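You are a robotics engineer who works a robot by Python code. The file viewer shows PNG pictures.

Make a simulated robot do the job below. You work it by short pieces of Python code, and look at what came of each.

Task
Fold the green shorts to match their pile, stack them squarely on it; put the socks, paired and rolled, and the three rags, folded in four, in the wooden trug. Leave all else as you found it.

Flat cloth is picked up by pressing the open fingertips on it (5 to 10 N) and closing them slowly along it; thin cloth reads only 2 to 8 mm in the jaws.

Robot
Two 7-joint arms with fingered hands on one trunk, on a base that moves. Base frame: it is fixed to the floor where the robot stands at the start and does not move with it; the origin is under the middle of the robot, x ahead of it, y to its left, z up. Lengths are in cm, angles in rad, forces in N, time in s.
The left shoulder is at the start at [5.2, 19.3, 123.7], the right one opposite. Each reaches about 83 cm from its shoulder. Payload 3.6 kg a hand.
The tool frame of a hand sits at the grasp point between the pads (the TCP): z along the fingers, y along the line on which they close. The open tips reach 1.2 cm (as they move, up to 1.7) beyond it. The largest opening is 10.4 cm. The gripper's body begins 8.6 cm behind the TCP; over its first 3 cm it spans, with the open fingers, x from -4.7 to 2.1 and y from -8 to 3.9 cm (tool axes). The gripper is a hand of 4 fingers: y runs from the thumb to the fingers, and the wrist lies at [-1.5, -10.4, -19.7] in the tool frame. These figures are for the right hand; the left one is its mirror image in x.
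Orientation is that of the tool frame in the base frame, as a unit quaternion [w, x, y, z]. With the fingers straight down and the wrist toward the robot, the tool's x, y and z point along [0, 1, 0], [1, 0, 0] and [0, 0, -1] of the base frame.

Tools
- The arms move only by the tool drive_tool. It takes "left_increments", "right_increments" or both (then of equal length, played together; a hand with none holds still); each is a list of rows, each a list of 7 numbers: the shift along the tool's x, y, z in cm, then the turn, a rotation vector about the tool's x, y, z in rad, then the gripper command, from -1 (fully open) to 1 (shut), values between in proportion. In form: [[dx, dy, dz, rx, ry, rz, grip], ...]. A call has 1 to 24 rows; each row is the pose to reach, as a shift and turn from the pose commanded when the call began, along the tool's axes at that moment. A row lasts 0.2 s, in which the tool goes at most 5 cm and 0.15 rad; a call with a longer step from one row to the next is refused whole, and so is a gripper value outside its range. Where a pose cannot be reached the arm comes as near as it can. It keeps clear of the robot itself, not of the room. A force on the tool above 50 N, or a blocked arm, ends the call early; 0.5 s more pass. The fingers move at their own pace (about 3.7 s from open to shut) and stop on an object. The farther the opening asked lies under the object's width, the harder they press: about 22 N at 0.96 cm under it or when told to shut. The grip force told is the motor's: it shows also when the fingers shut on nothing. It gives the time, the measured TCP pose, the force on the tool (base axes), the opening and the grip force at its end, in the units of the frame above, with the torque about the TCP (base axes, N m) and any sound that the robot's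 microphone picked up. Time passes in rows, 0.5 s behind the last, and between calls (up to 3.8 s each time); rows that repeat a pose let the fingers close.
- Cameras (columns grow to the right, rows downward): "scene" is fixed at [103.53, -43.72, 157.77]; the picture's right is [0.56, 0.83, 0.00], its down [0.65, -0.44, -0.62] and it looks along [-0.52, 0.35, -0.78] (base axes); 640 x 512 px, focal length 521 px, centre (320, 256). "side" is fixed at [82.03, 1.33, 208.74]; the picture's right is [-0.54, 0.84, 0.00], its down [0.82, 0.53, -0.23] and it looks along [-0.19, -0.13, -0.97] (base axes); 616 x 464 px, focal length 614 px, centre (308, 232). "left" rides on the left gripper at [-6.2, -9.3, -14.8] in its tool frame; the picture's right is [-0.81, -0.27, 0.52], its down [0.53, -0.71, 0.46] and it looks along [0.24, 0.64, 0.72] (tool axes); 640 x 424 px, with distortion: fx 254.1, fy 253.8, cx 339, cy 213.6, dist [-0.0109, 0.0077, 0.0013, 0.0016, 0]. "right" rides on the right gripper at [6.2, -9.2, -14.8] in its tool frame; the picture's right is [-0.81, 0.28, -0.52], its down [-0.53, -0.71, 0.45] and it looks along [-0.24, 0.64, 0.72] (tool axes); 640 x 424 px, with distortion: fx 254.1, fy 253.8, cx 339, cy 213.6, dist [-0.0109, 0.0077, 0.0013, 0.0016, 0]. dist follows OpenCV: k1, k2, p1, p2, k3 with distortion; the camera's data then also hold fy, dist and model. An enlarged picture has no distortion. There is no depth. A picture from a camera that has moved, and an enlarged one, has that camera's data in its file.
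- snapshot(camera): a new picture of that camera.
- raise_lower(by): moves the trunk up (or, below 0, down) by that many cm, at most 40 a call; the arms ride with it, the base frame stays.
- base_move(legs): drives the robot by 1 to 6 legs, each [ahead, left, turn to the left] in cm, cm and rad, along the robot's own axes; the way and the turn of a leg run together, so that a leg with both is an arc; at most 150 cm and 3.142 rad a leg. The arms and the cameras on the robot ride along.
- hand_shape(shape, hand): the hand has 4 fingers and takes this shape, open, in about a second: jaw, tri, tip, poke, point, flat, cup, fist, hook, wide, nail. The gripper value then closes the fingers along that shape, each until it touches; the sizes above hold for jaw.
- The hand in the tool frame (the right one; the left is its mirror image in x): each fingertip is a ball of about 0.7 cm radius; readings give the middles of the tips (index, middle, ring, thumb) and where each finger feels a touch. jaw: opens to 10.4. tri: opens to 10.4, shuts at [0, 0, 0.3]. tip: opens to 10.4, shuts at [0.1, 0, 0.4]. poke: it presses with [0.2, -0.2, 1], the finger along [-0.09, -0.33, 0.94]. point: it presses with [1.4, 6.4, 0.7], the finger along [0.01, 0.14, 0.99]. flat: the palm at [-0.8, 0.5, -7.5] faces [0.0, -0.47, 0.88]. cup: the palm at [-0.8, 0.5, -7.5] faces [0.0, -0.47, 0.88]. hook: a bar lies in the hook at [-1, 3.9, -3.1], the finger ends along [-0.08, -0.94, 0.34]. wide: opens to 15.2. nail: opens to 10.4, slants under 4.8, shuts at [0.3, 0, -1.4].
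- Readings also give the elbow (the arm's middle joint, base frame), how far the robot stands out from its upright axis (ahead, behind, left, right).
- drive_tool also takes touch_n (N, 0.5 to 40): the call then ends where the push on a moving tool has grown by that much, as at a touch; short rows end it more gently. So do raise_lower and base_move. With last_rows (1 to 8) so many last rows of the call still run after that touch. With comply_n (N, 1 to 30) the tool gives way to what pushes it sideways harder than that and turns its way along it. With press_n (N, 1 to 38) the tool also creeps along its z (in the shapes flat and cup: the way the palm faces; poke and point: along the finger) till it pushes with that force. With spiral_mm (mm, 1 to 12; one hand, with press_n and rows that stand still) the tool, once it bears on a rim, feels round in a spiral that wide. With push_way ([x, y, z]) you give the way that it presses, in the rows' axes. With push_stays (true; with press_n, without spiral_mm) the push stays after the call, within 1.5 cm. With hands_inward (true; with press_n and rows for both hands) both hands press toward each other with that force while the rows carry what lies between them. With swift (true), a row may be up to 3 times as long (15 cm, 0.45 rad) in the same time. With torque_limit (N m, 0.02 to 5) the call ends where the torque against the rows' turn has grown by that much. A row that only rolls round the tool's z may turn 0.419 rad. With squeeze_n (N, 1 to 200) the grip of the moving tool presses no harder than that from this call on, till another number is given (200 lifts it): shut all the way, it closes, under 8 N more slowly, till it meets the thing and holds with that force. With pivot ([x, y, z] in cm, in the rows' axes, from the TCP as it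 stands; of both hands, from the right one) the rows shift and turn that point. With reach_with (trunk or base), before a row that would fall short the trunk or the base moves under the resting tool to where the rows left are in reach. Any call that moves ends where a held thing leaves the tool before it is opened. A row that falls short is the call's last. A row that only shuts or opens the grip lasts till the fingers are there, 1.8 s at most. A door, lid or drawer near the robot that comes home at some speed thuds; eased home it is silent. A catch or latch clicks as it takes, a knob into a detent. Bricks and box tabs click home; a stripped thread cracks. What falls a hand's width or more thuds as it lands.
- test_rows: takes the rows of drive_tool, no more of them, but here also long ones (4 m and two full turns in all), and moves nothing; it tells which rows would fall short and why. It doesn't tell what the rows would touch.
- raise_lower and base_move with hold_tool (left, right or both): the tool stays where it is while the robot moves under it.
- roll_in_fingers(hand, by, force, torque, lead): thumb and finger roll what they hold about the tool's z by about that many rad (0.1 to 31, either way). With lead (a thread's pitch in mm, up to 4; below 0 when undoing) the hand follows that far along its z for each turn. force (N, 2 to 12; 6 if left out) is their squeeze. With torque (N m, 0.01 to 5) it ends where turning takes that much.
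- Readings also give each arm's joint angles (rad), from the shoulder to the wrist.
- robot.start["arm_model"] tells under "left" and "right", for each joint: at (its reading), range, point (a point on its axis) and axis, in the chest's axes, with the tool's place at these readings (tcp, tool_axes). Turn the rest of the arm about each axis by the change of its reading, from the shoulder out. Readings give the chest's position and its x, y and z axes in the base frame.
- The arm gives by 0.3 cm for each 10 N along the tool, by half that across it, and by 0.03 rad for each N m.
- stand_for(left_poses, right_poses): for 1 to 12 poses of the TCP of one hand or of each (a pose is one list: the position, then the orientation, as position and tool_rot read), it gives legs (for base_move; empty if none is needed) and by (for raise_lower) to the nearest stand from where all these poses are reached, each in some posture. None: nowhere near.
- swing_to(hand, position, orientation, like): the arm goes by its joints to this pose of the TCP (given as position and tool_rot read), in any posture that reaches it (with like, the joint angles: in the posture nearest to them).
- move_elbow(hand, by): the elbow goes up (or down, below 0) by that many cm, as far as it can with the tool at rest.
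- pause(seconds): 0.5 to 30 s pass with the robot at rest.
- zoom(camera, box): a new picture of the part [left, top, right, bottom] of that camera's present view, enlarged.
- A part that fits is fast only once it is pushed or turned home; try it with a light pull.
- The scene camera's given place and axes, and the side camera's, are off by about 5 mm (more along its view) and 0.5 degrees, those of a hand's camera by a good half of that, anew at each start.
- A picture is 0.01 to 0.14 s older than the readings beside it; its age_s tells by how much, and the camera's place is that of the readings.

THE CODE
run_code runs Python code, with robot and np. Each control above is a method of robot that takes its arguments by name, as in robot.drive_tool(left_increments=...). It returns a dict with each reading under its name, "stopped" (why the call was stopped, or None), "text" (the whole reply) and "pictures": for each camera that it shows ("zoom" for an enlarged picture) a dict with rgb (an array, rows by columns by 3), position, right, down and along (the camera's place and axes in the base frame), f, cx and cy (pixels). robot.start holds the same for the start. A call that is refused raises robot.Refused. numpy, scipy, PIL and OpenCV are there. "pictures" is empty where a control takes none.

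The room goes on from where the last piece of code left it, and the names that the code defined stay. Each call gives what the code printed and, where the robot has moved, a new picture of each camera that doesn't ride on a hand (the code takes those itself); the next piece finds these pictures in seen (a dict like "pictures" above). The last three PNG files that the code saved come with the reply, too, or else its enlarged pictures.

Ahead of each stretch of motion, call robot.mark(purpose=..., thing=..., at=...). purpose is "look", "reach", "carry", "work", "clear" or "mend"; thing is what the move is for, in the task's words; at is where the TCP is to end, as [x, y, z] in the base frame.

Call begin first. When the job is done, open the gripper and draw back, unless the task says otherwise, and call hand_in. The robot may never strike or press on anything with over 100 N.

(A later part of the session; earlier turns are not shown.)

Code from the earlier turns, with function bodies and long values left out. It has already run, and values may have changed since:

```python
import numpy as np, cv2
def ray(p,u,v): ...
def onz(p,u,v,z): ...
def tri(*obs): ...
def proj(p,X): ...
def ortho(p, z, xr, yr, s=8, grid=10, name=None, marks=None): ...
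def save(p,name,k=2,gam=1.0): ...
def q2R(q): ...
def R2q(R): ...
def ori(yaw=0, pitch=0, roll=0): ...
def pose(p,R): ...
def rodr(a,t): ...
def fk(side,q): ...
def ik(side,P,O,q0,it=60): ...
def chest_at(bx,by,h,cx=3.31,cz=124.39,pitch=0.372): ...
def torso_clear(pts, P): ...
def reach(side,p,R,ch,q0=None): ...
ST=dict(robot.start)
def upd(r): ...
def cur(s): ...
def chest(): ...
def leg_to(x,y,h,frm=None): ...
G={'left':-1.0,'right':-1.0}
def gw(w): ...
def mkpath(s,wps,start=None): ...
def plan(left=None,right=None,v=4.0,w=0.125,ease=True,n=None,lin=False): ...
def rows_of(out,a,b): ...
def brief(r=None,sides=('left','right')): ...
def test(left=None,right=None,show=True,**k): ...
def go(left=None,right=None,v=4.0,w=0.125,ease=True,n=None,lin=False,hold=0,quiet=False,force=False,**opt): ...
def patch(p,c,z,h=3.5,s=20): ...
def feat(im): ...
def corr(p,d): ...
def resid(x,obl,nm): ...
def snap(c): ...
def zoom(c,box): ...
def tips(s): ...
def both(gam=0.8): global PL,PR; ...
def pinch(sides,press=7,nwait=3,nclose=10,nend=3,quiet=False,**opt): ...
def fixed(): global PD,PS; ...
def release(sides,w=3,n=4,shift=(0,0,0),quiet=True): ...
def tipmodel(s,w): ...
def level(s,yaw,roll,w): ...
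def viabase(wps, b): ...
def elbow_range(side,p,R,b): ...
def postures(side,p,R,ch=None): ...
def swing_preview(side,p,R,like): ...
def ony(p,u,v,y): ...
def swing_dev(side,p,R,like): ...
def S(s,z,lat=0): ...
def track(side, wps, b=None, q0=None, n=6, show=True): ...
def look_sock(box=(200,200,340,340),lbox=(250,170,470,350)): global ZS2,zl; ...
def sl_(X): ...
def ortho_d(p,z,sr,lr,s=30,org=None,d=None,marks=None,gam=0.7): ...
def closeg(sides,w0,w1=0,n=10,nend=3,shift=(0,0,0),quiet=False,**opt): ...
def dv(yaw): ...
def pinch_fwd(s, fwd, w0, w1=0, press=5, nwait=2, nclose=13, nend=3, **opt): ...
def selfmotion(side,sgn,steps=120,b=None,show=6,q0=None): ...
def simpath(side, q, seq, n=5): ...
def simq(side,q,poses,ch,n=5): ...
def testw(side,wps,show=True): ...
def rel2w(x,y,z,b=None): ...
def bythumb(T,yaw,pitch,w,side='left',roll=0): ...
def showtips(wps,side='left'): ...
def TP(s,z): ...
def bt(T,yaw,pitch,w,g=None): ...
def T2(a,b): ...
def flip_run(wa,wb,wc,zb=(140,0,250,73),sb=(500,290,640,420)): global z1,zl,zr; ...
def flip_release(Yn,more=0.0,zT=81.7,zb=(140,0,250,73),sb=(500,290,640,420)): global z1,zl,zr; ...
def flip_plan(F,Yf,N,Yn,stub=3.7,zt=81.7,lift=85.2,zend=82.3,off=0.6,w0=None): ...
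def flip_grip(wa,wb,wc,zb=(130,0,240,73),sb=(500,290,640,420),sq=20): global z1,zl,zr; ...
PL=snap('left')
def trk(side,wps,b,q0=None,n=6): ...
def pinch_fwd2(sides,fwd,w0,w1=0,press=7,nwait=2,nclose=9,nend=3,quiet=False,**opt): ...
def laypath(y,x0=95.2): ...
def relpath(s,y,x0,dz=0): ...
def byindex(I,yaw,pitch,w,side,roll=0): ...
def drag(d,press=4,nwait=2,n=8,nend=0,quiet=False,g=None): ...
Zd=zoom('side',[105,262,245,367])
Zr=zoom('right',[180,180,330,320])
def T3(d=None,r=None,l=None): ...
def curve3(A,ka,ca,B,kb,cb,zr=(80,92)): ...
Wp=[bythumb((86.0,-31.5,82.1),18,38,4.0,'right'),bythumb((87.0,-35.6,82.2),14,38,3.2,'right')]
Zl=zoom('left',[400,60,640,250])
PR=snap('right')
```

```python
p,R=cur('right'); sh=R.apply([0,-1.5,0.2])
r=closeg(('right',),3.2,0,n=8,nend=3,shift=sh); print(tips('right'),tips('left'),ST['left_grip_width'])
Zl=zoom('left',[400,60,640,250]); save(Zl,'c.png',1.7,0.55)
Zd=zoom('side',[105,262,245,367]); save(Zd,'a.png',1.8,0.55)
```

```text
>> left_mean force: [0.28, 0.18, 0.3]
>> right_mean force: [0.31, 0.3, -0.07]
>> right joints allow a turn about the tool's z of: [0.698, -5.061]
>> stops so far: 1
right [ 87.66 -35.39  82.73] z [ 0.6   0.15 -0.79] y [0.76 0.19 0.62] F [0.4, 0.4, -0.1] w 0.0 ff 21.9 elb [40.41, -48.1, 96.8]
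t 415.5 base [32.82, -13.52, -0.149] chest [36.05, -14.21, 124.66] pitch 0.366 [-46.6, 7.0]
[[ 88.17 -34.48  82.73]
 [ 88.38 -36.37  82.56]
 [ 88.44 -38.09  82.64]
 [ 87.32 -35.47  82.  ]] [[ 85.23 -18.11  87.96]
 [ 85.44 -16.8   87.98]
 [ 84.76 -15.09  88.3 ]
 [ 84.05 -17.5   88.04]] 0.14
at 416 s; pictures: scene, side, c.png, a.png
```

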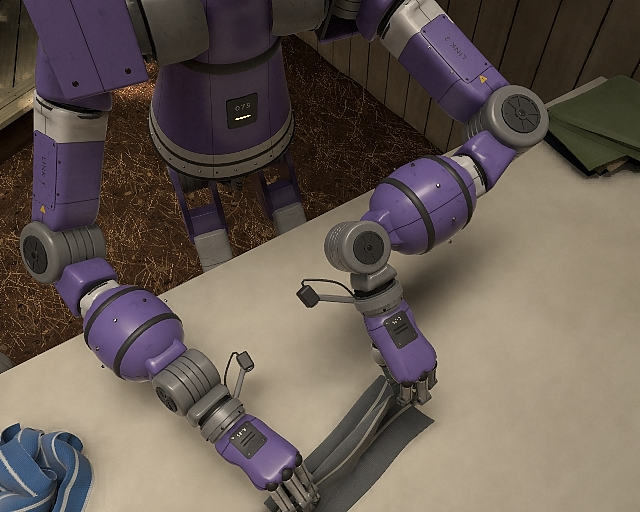

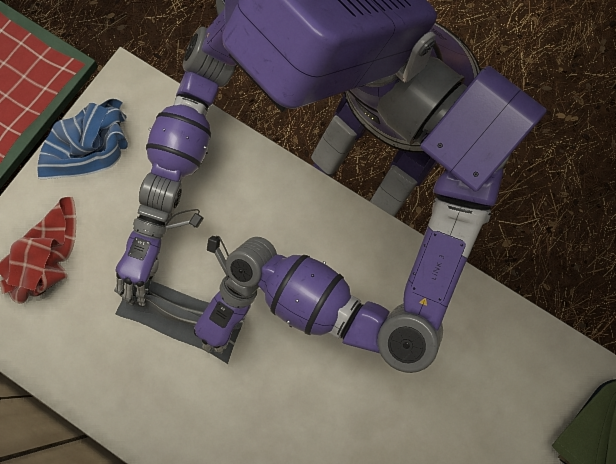

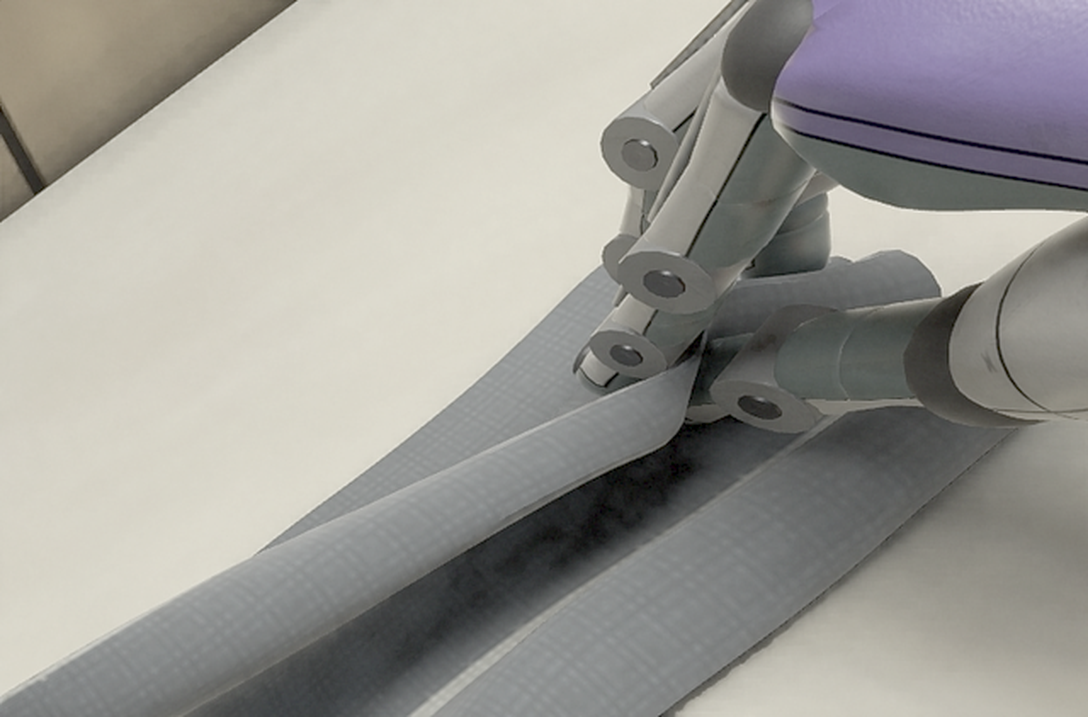

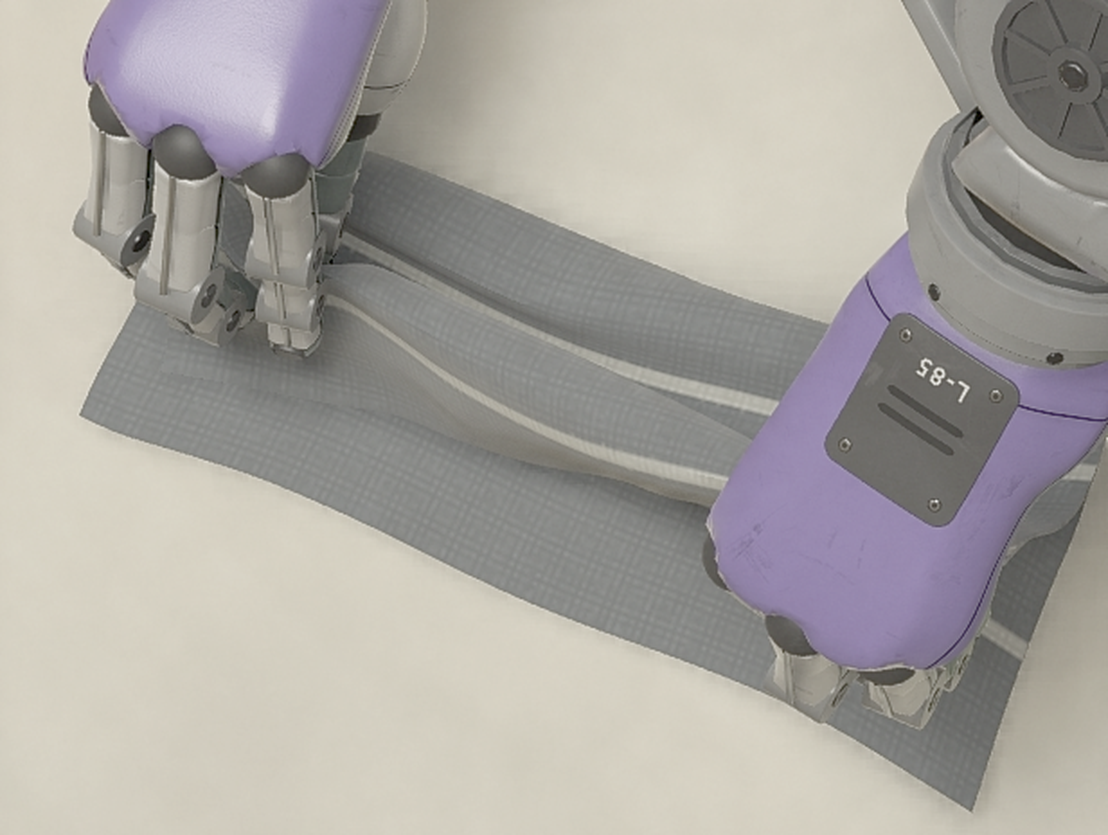

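```python
BL=np.array([88.9,-13.05,80]); BR=np.array([93.4,-38.6,80]); ev=(BL-BR)/np.linalg.norm(BL-BR); nn=np.array([ev[1],-ev[0],0]); print(nn,np.linalg.norm(BL-BR))
def uv(side,u,v,z): return (BL-ev*v if side=='left' else BR+ev*v)+nn*u+[0,0,z]
L=[(uv('left',-9.5,3.0,9),ori(4,14),1),(uv('left',-14.5,2.9,7.6),ori(8,22),1),(uv('left',-11,2.9,8.6),ori(10,26),1),(uv('left',-8,2.9,7.0),ori(10,28),1)]
Rr=[(uv('right',-9.5,3.6,6.2),ori(12,36),1),(uv('right',-14.5,3.6,5.6),ori(10,34),1),(uv('right',-11.5,3.6,6.7),ori(10,32),1),(uv('right',-9.3,3.6,5.8),ori(10,30),1)]
for a,b in zip(L,Rr): print(a[0].round(1),b[0].round(1),np.linalg.norm(a[0]-b[0]).round(1))
robot.mark(purpose='mend',thing='grey rag',at=L[-1][0].tolist())
r=go(left=L,right=Rr,v=1.6)
both(0.7)
Zc=zoom('scene',[240,360,460,512]);save(Zc,'c.png',1.8,0.6)
```

```text
[0.98484171 0.17345549 0.        ] 25.943255385552522
[ 80.1 -17.7  89. ] [ 83.4 -36.7  86.2] 19.5
[ 75.1 -18.4  87.6] [ 78.5 -37.6  85.6] 19.5
[ 78.6 -17.8  88.6] [ 81.4 -37.   86.7] 19.5
[ 81.5 -17.3  87. ] [ 83.6 -36.7  85.8] 19.5
>> left joints allow a turn about the tool's z of: [1.92, -1.396]
>> right joints allow a turn about the tool's z of: [0.524, -0.524]
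>> stops so far: 1
left [ 81.5  -17.46  87.04] z [ 0.47  0.08 -0.88] y [0.87 0.15 0.47] F [0.3, -3.6, 0.3] w 0.05 ff 21.8 elb [66.5, 8.7, 106.5]
right [ 83.52 -36.55  85.83] z [ 0.49  0.09 -0.87] y [0.85 0.15 0.5 ] F [-0.1, 4.4, -0.1] w 0.0 ff 22.4 elb [37.0, -47.9, 96.1]
t 418.8 base [32.82, -13.52, -0.149] chest [36.06, -14.21, 124.65] pitch 0.366 [-46.6, 7.0]
at 419 s; pictures: scene, side, a.png, b.png, c.png
```

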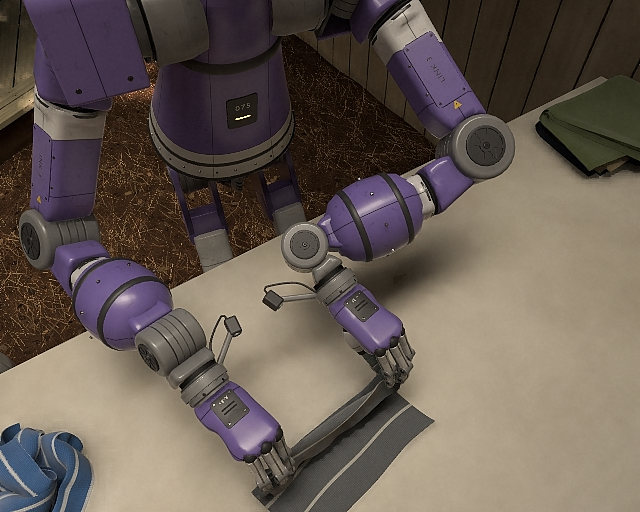

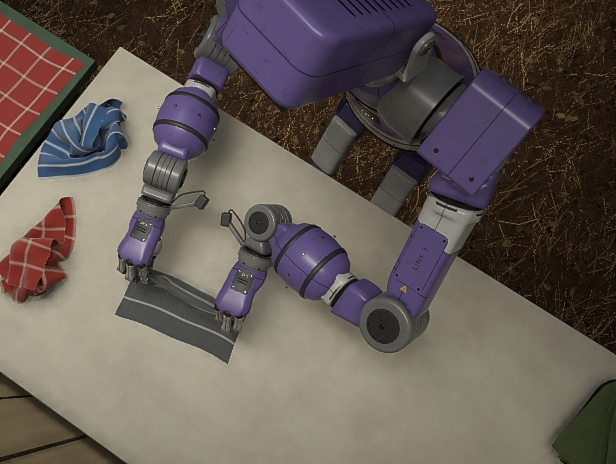

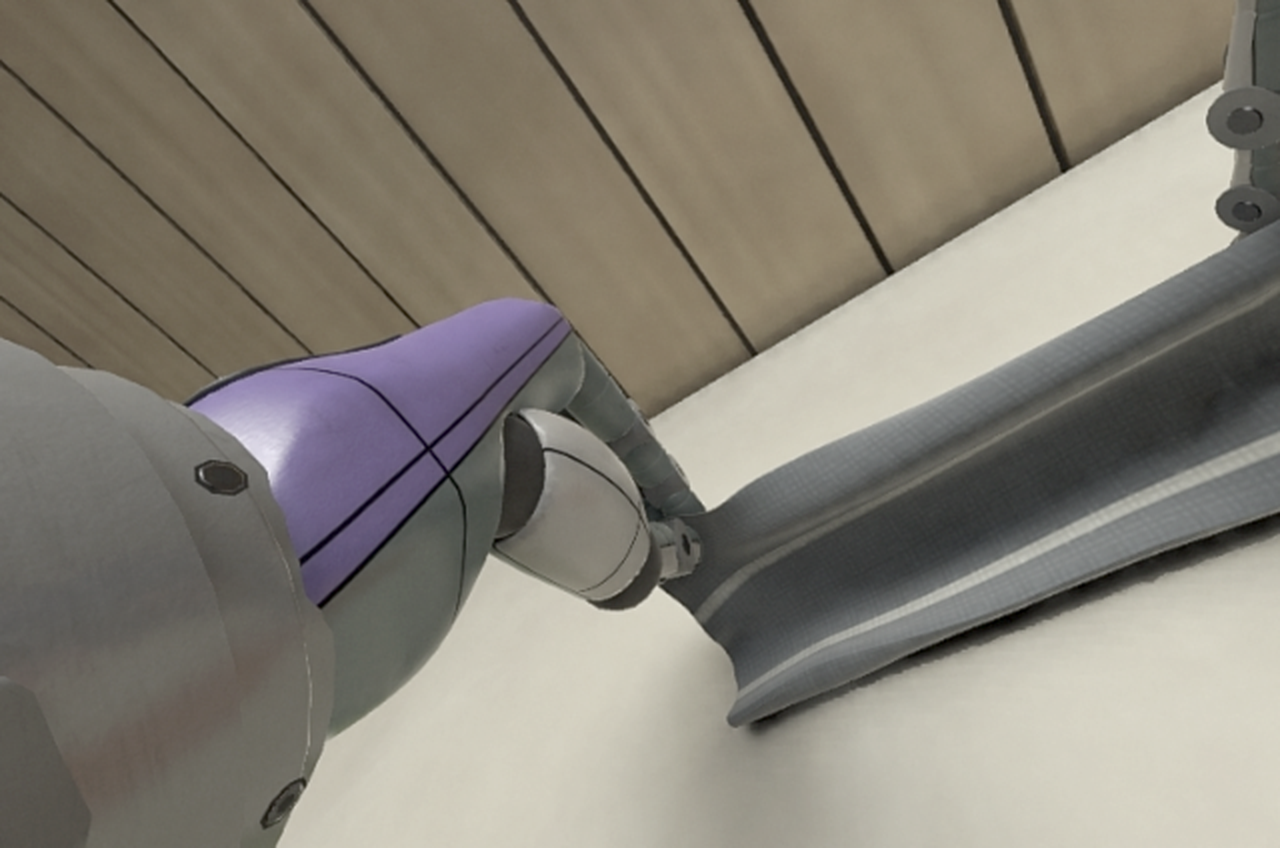

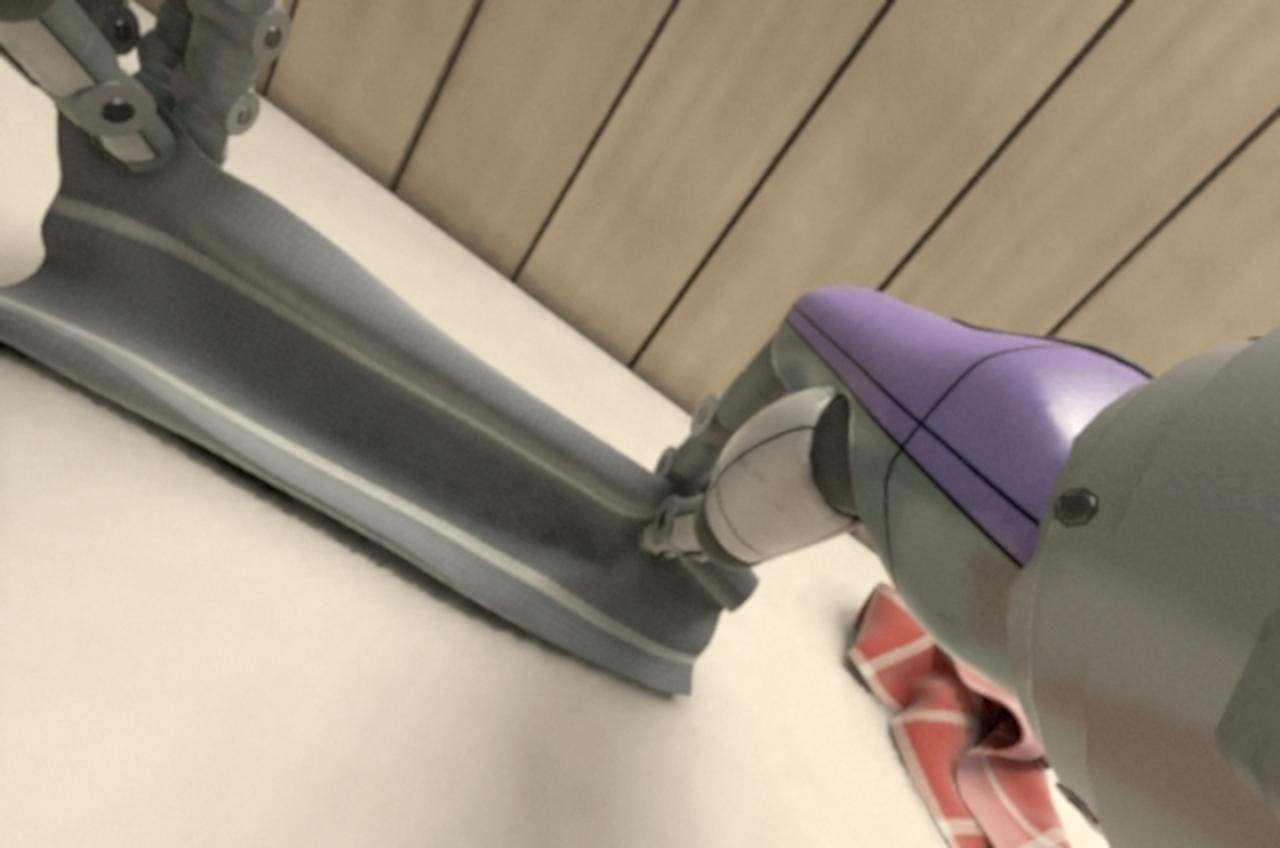

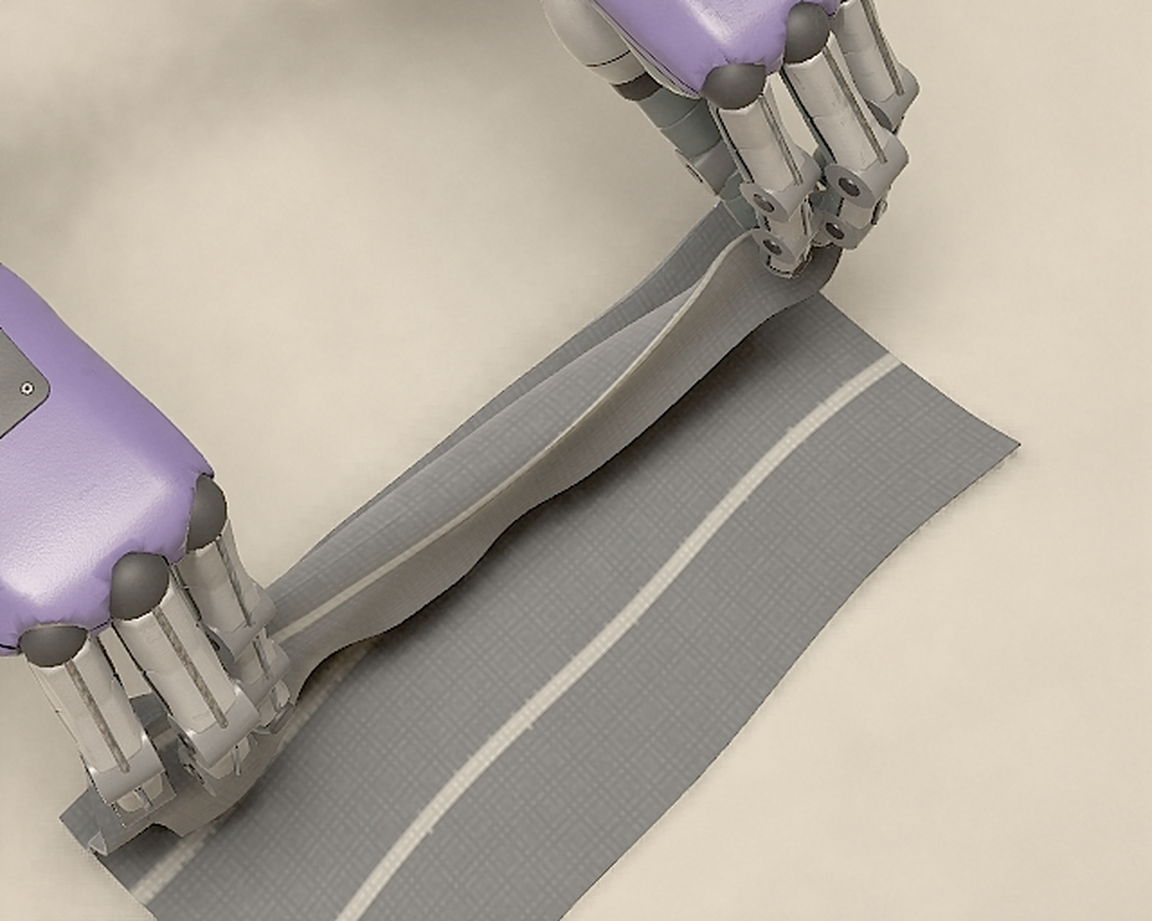

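```python
def UV(P): d=np.array(P)-BL; return np.round([d@nn,-(d@ev),d[2]],1)
for u,v in [(690,695),(450,605),(200,450),(0,340)]: print('fold R cam',UV(onz(PR,u/2,v/2,80.4)))
for u,v in [(735,727),(950,632),(1280,512)]: print('fold L cam',UV(onz(PL,u/2,v/2,80.4)))
print('s3');curve3(PL,2,[(742,700),(850,630),(1000,565),(1150,495),(1270,445)],PR,2,[(0,298),(100,358),(200,418),(350,490),(500,565),(600,620),(690,662)])
print('s4');curve3(PL,2,[(700,620),(750,567),(850,507),(1000,425),(1150,350),(1270,295)],PR,2,[(55,205),(150,235),(250,300),(400,385),(550,465),(640,518)])
print(UV(tips('left')[3]),UV(tips('right')[3]))
print(onz(Zc,1020/1.8,444/1.8,80.1))
Zd=zoom('side',[105,262,245,367]); save(Zd,'a.png',1.8,0.55)
```

```text
fold R cam [-11.   26.9   0.4]
fold R cam [-12.2  17.2   0.4]
fold R cam [-11.1   8.4   0.4]
fold R cam [-10.7   2.8   0.4]
fold L cam [-10.7   0.6   0.4]
fold L cam [-10.9   8.8   0.4]
fold L cam [-11.7  17.6   0.4]
s3
[ 79.8 -15.4  80. ] 14.5
[ 81.3 -20.2  80. ] 7.0
[ 82.  -25.9  80. ] 2.1
[ 82.4 -30.6  80.3] 0.4
[ 81.9 -33.4  81.1] 0.1
s4
[ 80.7 -15.9  83.6] 1.3
[ 82.6 -17.9  83.4] 0.1
[ 84.7 -22.1  82.5] 0.2
[ 84.3 -28.1  83.6] 0.1
[ 82.7 -32.   85. ] 0.2
[ 81.8 -34.   85.8] 0.1
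[-8.4  2.7  6.7] [-9.7 22.1  5.2]
[ 88.91561774 -12.93495438  80.1       ]
at 419 s; pictures: a.png
```

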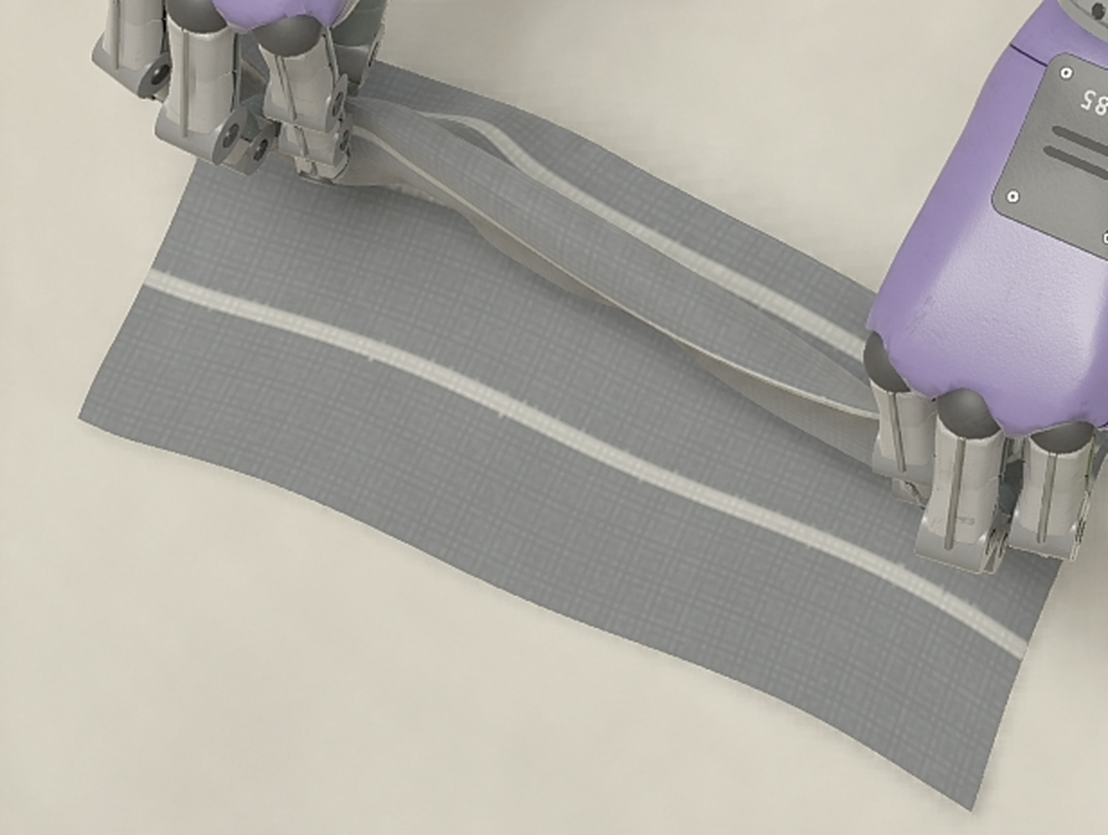

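```python
def W(side,u,v,z,pitch): return (uv(side,u,v,z),ori(10,pitch),1)
L=[W('left',-13,3.1,9.6,26),W('left',-17.8,3.1,8.0,26),W('left',-18.6,3.1,5.2,26),W('left',-15,3.1,7.0,28),W('left',-10,3.1,7.8,32),W('left',-5.3,3.1,4.9,38)]
Rr=[W('right',-13,3.8,6.6,28),W('right',-16.0,3.8,5.4,28),W('right',-15.8,3.8,3.9,28),W('right',-13.5,3.8,5.0,30),W('right',-10.5,3.8,5.2,34),W('right',-7.8,3.8,4.0,38)]
for a,b in zip(L,Rr): print(a[0].round(1),b[0].round(1),np.linalg.norm(a[0]-b[0]).round(1))
r=go(left=L,right=Rr,v=1.7)
both(0.7)
Zc=zoom('scene',[240,360,460,512]);save(Zc,'c.png',1.8,0.6)
print(UV(tips('left')[3]),UV(tips('right')[3]),UV(onz(Zc,1020/1.8,444/1.8,80.1)))
```

```text
[ 76.6 -18.4  89.6] [ 79.9 -37.1  86.6] 19.3
[ 71.9 -19.2  88. ] [ 77.  -37.6  85.4] 19.3
[ 71.1 -19.3  85.2] [ 77.2 -37.6  83.9] 19.3
[ 74.7 -18.7  87. ] [ 79.4 -37.2  85. ] 19.2
[ 79.6 -17.8  87.8] [ 82.4 -36.7  85.2] 19.2
[ 84.2 -17.   84.9] [ 85.1 -36.2  84. ] 19.2
>> left joints allow a turn about the tool's z of: [5.411, -1.92]
>> right joints allow a turn about the tool's z of: [0.349, -5.061]
>> stops so far: 1
left [ 84.13 -17.08  84.92] z [ 0.61  0.1  -0.79] y [0.77 0.14 0.62] F [0.5, -4.1, -0.2] w 0.05 ff 21.8 elb [56.2, 8.7, 97.0]
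right [ 85.06 -36.25  84.01] z [ 0.6   0.11 -0.79] y [0.78 0.14 0.61] F [0.2, 5.0, -0.1] w 0.0 ff 21.5 elb [36.9, -46.4, 95.5]
t 423.1 base [32.82, -13.52, -0.149] chest [36.05, -14.21, 124.66] pitch 0.366 [-46.6, 7.0]
[-5.7  2.8  4.5] [-8.  22.1  3.3] [ 0.  -0.1  0.1]
at 423 s; pictures: scene, side, a.png, b.png, c.png
```

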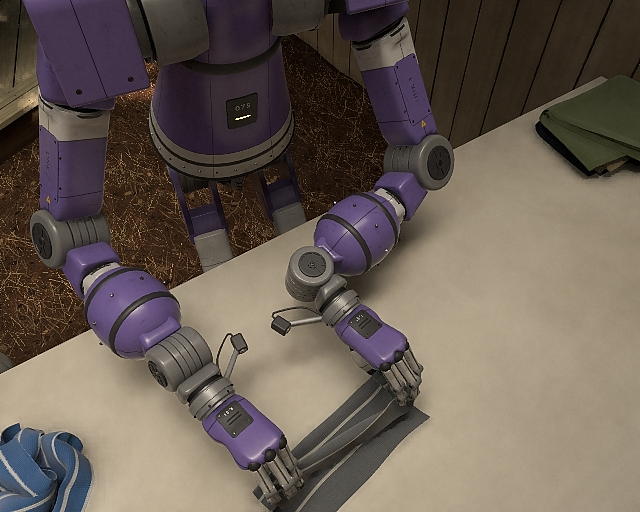

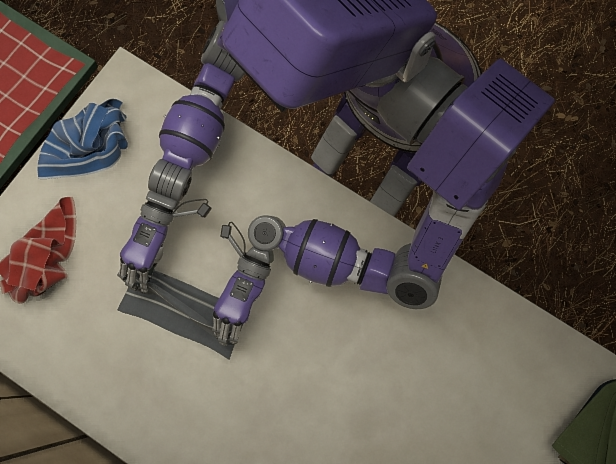

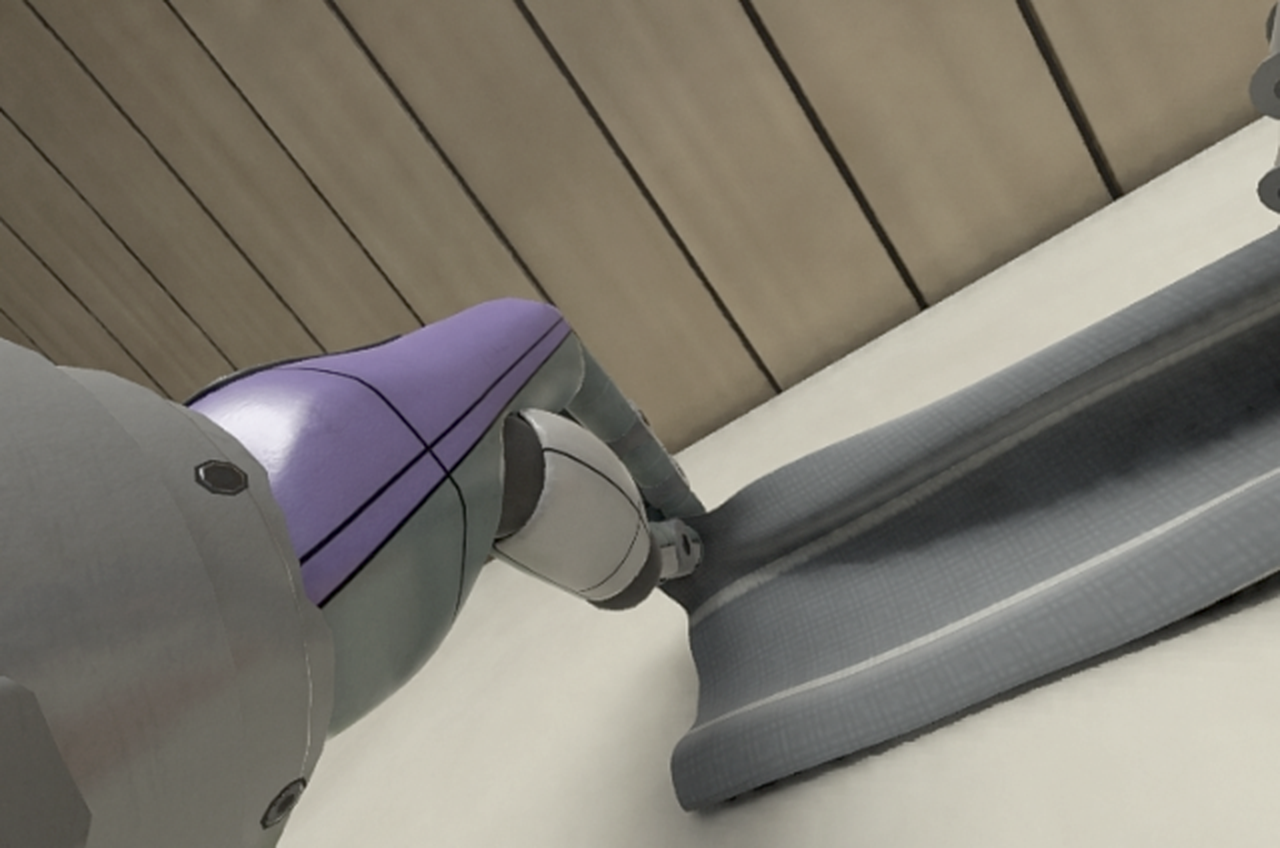

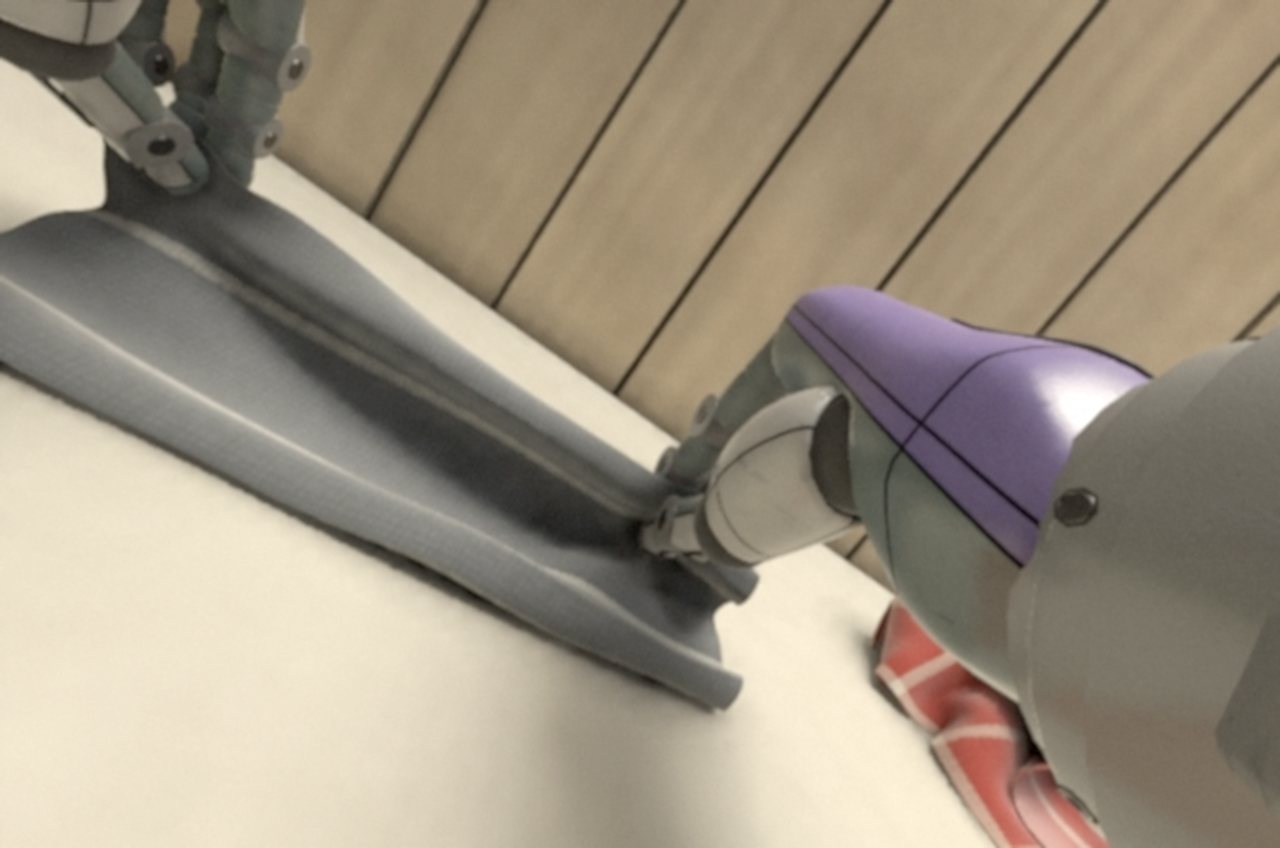

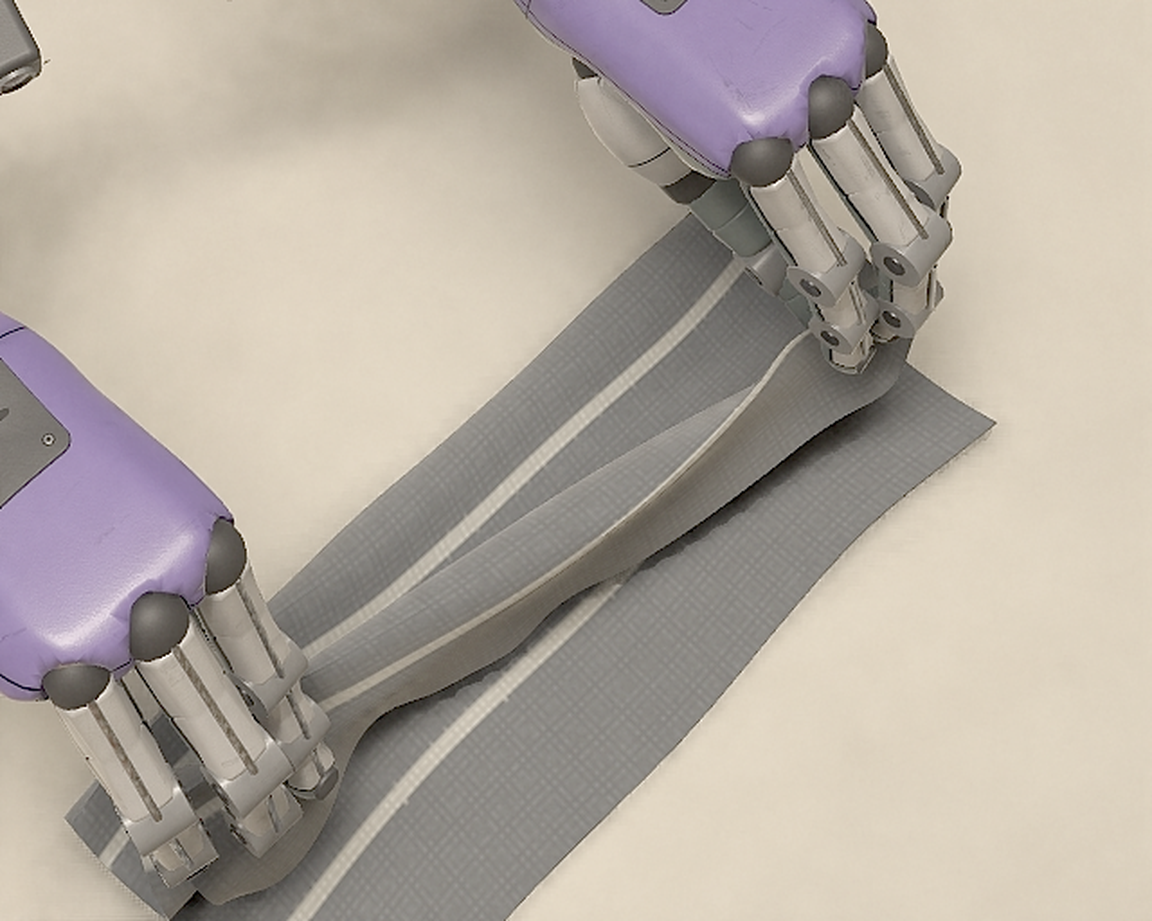

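```python
def WT(side,u,v,z,pitch,w=0,g=1):
    R=ori(10,pitch); return (uv(side,u,v,z)-R.apply([0,-0.35,0.25]),R,g)
L=[WT('left',-4.0,3.3,3.4,40),WT('left',-3.9,3.4,1.9,36),WT('left',-3.9,3.4,1.45,15),WT('left',-3.9,3.4,1.35,3)]
Rr=[WT('right',-7.0,3.8,2.8,40),WT('right',-7.0,3.8,1.9,36),WT('right',-7.0,3.8,1.5,15),WT('right',-7.0,3.8,1.4,3)]
r=go(left=L,right=Rr,v=1.5,w=0.11)
print(UV(tips('left')[3]),UV(tips('right')[3]),tips('left'),tips('right'))
both(0.7)
Zc=zoom('scene',[240,360,460,512]);save(Zc,'c.png',1.8,0.6)
```

```text
>> left joints allow a turn about the tool's z of: [2.618, -1.571]
>> right joints allow a turn about the tool's z of: [1.047, -1.571]
>> stops so far: 1
left [ 86.08 -16.9   81.7 ] z [ 0.05  0.01 -1.  ] y [0.98 0.17 0.05] F [0.1, -2.4, 1.7] w 0.05 ff 21.7 elb [59.8, 7.3, 99.2]
right [ 86.18 -35.99  81.75] z [ 0.05  0.01 -1.  ] y [0.98 0.17 0.05] F [0.6, 3.1, 0.7] w 0.0 ff 21.8 elb [47.2, -46.9, 98.4]
t 425.3 base [32.82, -13.52, -0.149] chest [36.05, -14.2, 124.65] pitch 0.366 [-46.6, 7.0]
[-3.9  2.9  1.6] [-7.2 22.   1.3] [[ 86.92 -16.97  81.29]
 [ 86.75 -15.52  81.37]
 [ 85.86 -14.09  81.77]
 [ 85.57 -16.59  81.57]] [[ 86.62 -35.22  81.35]
 [ 86.78 -36.95  81.41]
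 [ 86.69 -38.75  81.62]
 [ 85.58 -35.99  81.32]]
at 425 s; pictures: scene, side, a.png, b.png, c.png
```

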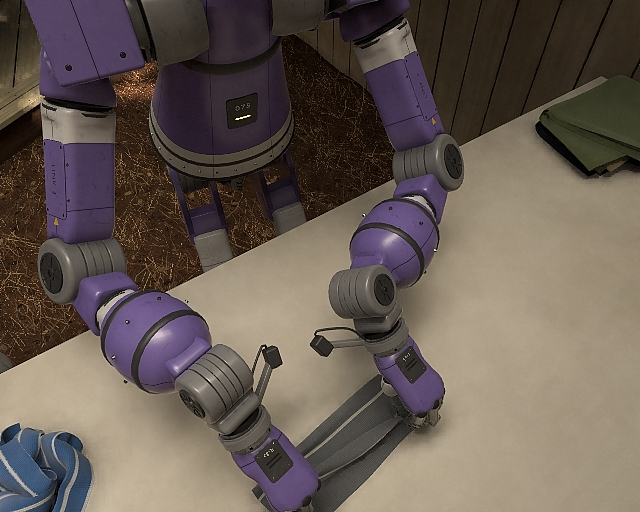

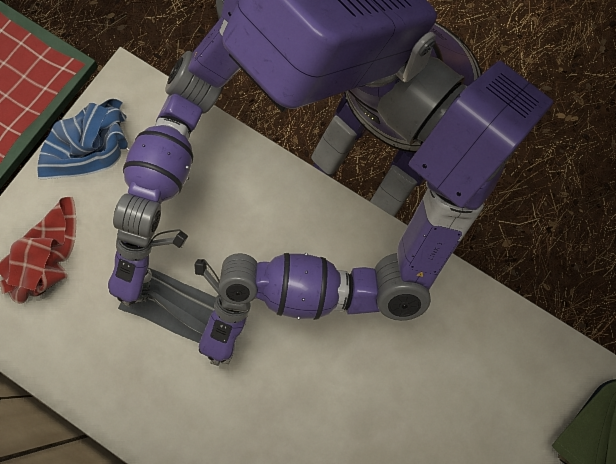

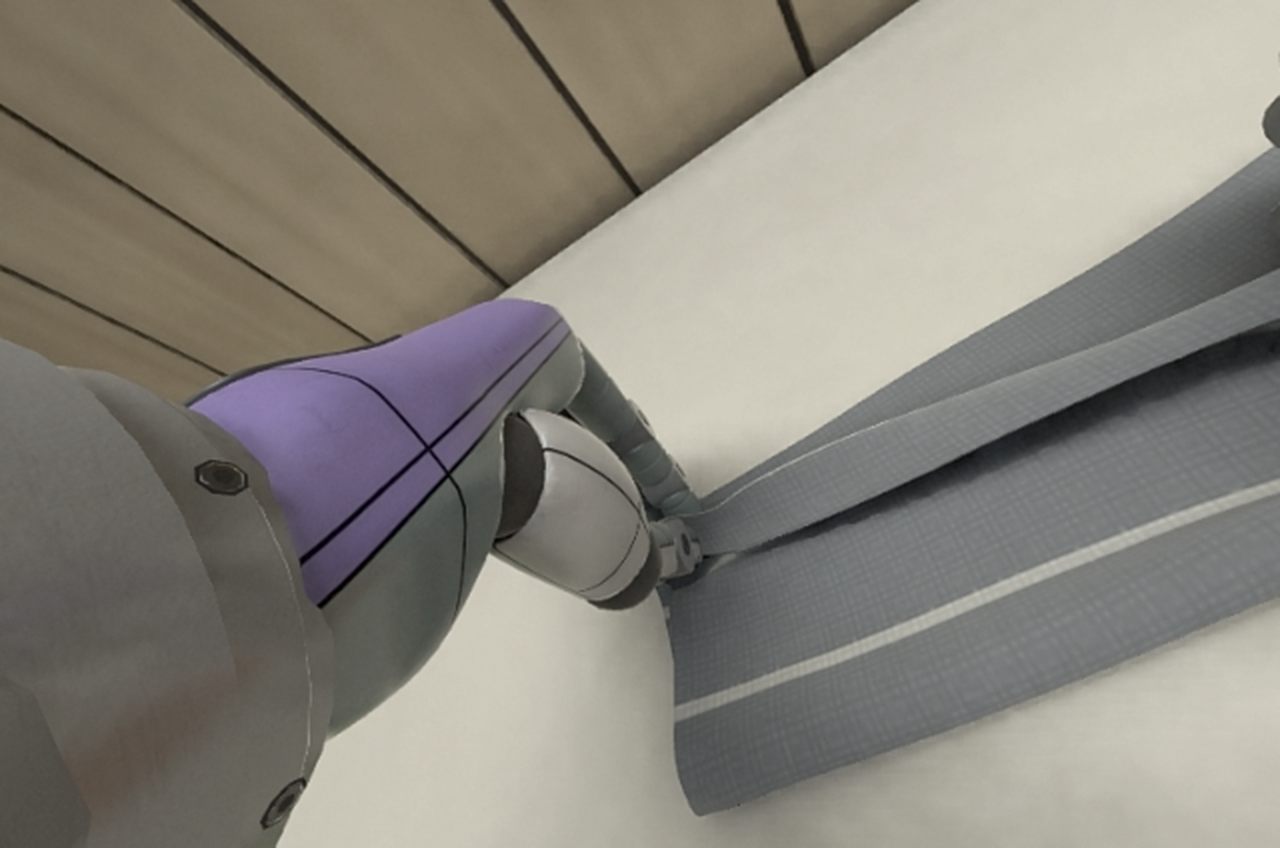

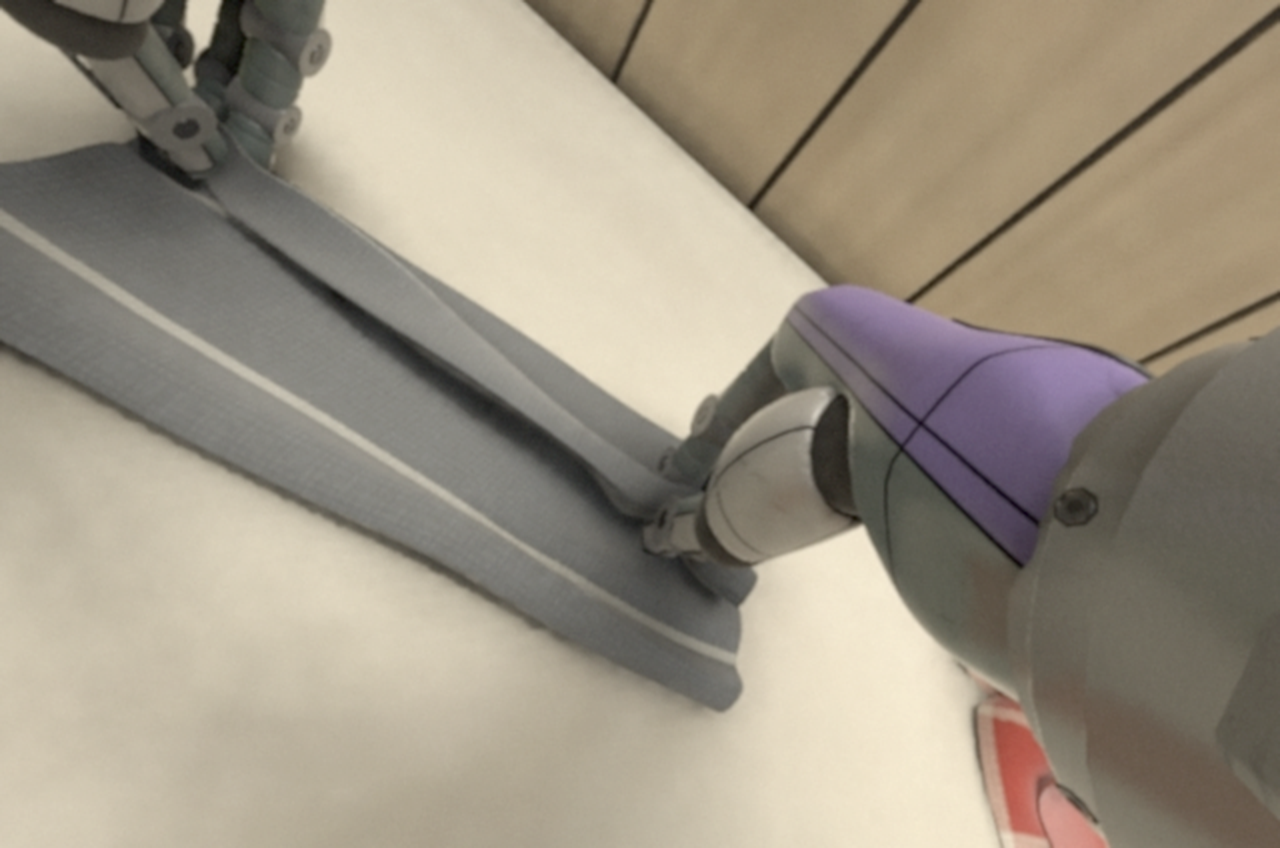

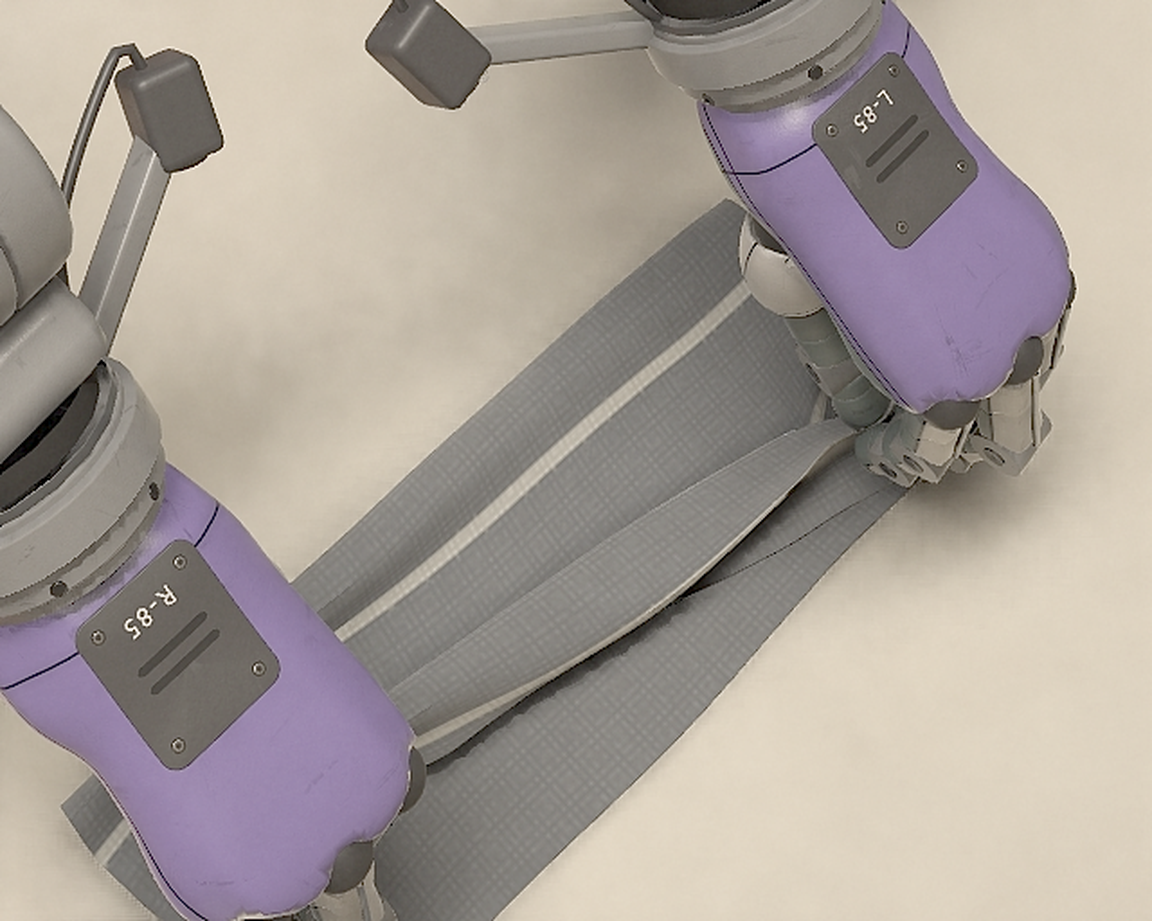

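```python
def spread(ws,press=5,nwait=3,n=10,nend=1,quiet=False):
    kw={}
    for s,w in ws.items():
        p,R=cur(s); y=R.apply([0,1,0]); y[2]=0; y/=np.linalg.norm(y); dd=R.inv().apply(y*(w/2+0.35))
        fr=list(np.arange(1,n+1)/n)+[1]*nend
        kw[s+'_increments']=[[0,0,0,0,0,0,1.0]]*nwait+[[*(dd*f).tolist(),0,0,0,gw(0.8+(w-0.8)*f)] for f in fr]
    r=upd(robot.drive_tool(**kw,press_n=press))
    for s,w in ws.items(): G[s]=gw(w)
    if not quiet: brief(r,tuple(ws))
    return r
robot.mark(purpose='work',thing='grey rag',at=(cur('left')[0]+nn*1.6).tolist())
r=spread({'left':2.6,'right':4.6},press=5)
print(UV(tips('left')[3]),UV(tips('right')[3]),UV(tips('left')[0]),UV(tips('right')[0]))
both(0.7)
Zc=zoom('scene',[240,360,460,512]);save(Zc,'c.png',1.8,0.6)
```

```text
>> left joints allow a turn about the tool's z of: [2.443, -1.396]
>> right joints allow a turn about the tool's z of: [1.047, -1.396]
>> stops so far: 1
left [ 87.74 -16.48  81.36] z [ 0.04  0.02 -1.  ] y [0.98 0.17 0.05] F [-1.2, 0.7, 5.1] w 2.9 ff 0.1 elb [60.4, 7.0, 99.6]
right [ 88.78 -35.64  81.73] z [ 0.05  0.01 -1.  ] y [0.98 0.17 0.05] F [0.2, 0.0, 0.0] w 4.46 ff 0.0 elb [49.6, -45.7, 99.1]
t 428.6 base [32.82, -13.52, -0.149] chest [36.01, -14.21, 124.66] pitch 0.366 [-46.6, 7.0]
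[-3.9  3.2  1. ] [-7.1 22.2  1.3] [0.1 3.8 1. ] [-1.  21.6  1.5]
at 429 s; pictures: scene, side, a.png, b.png, c.png
```

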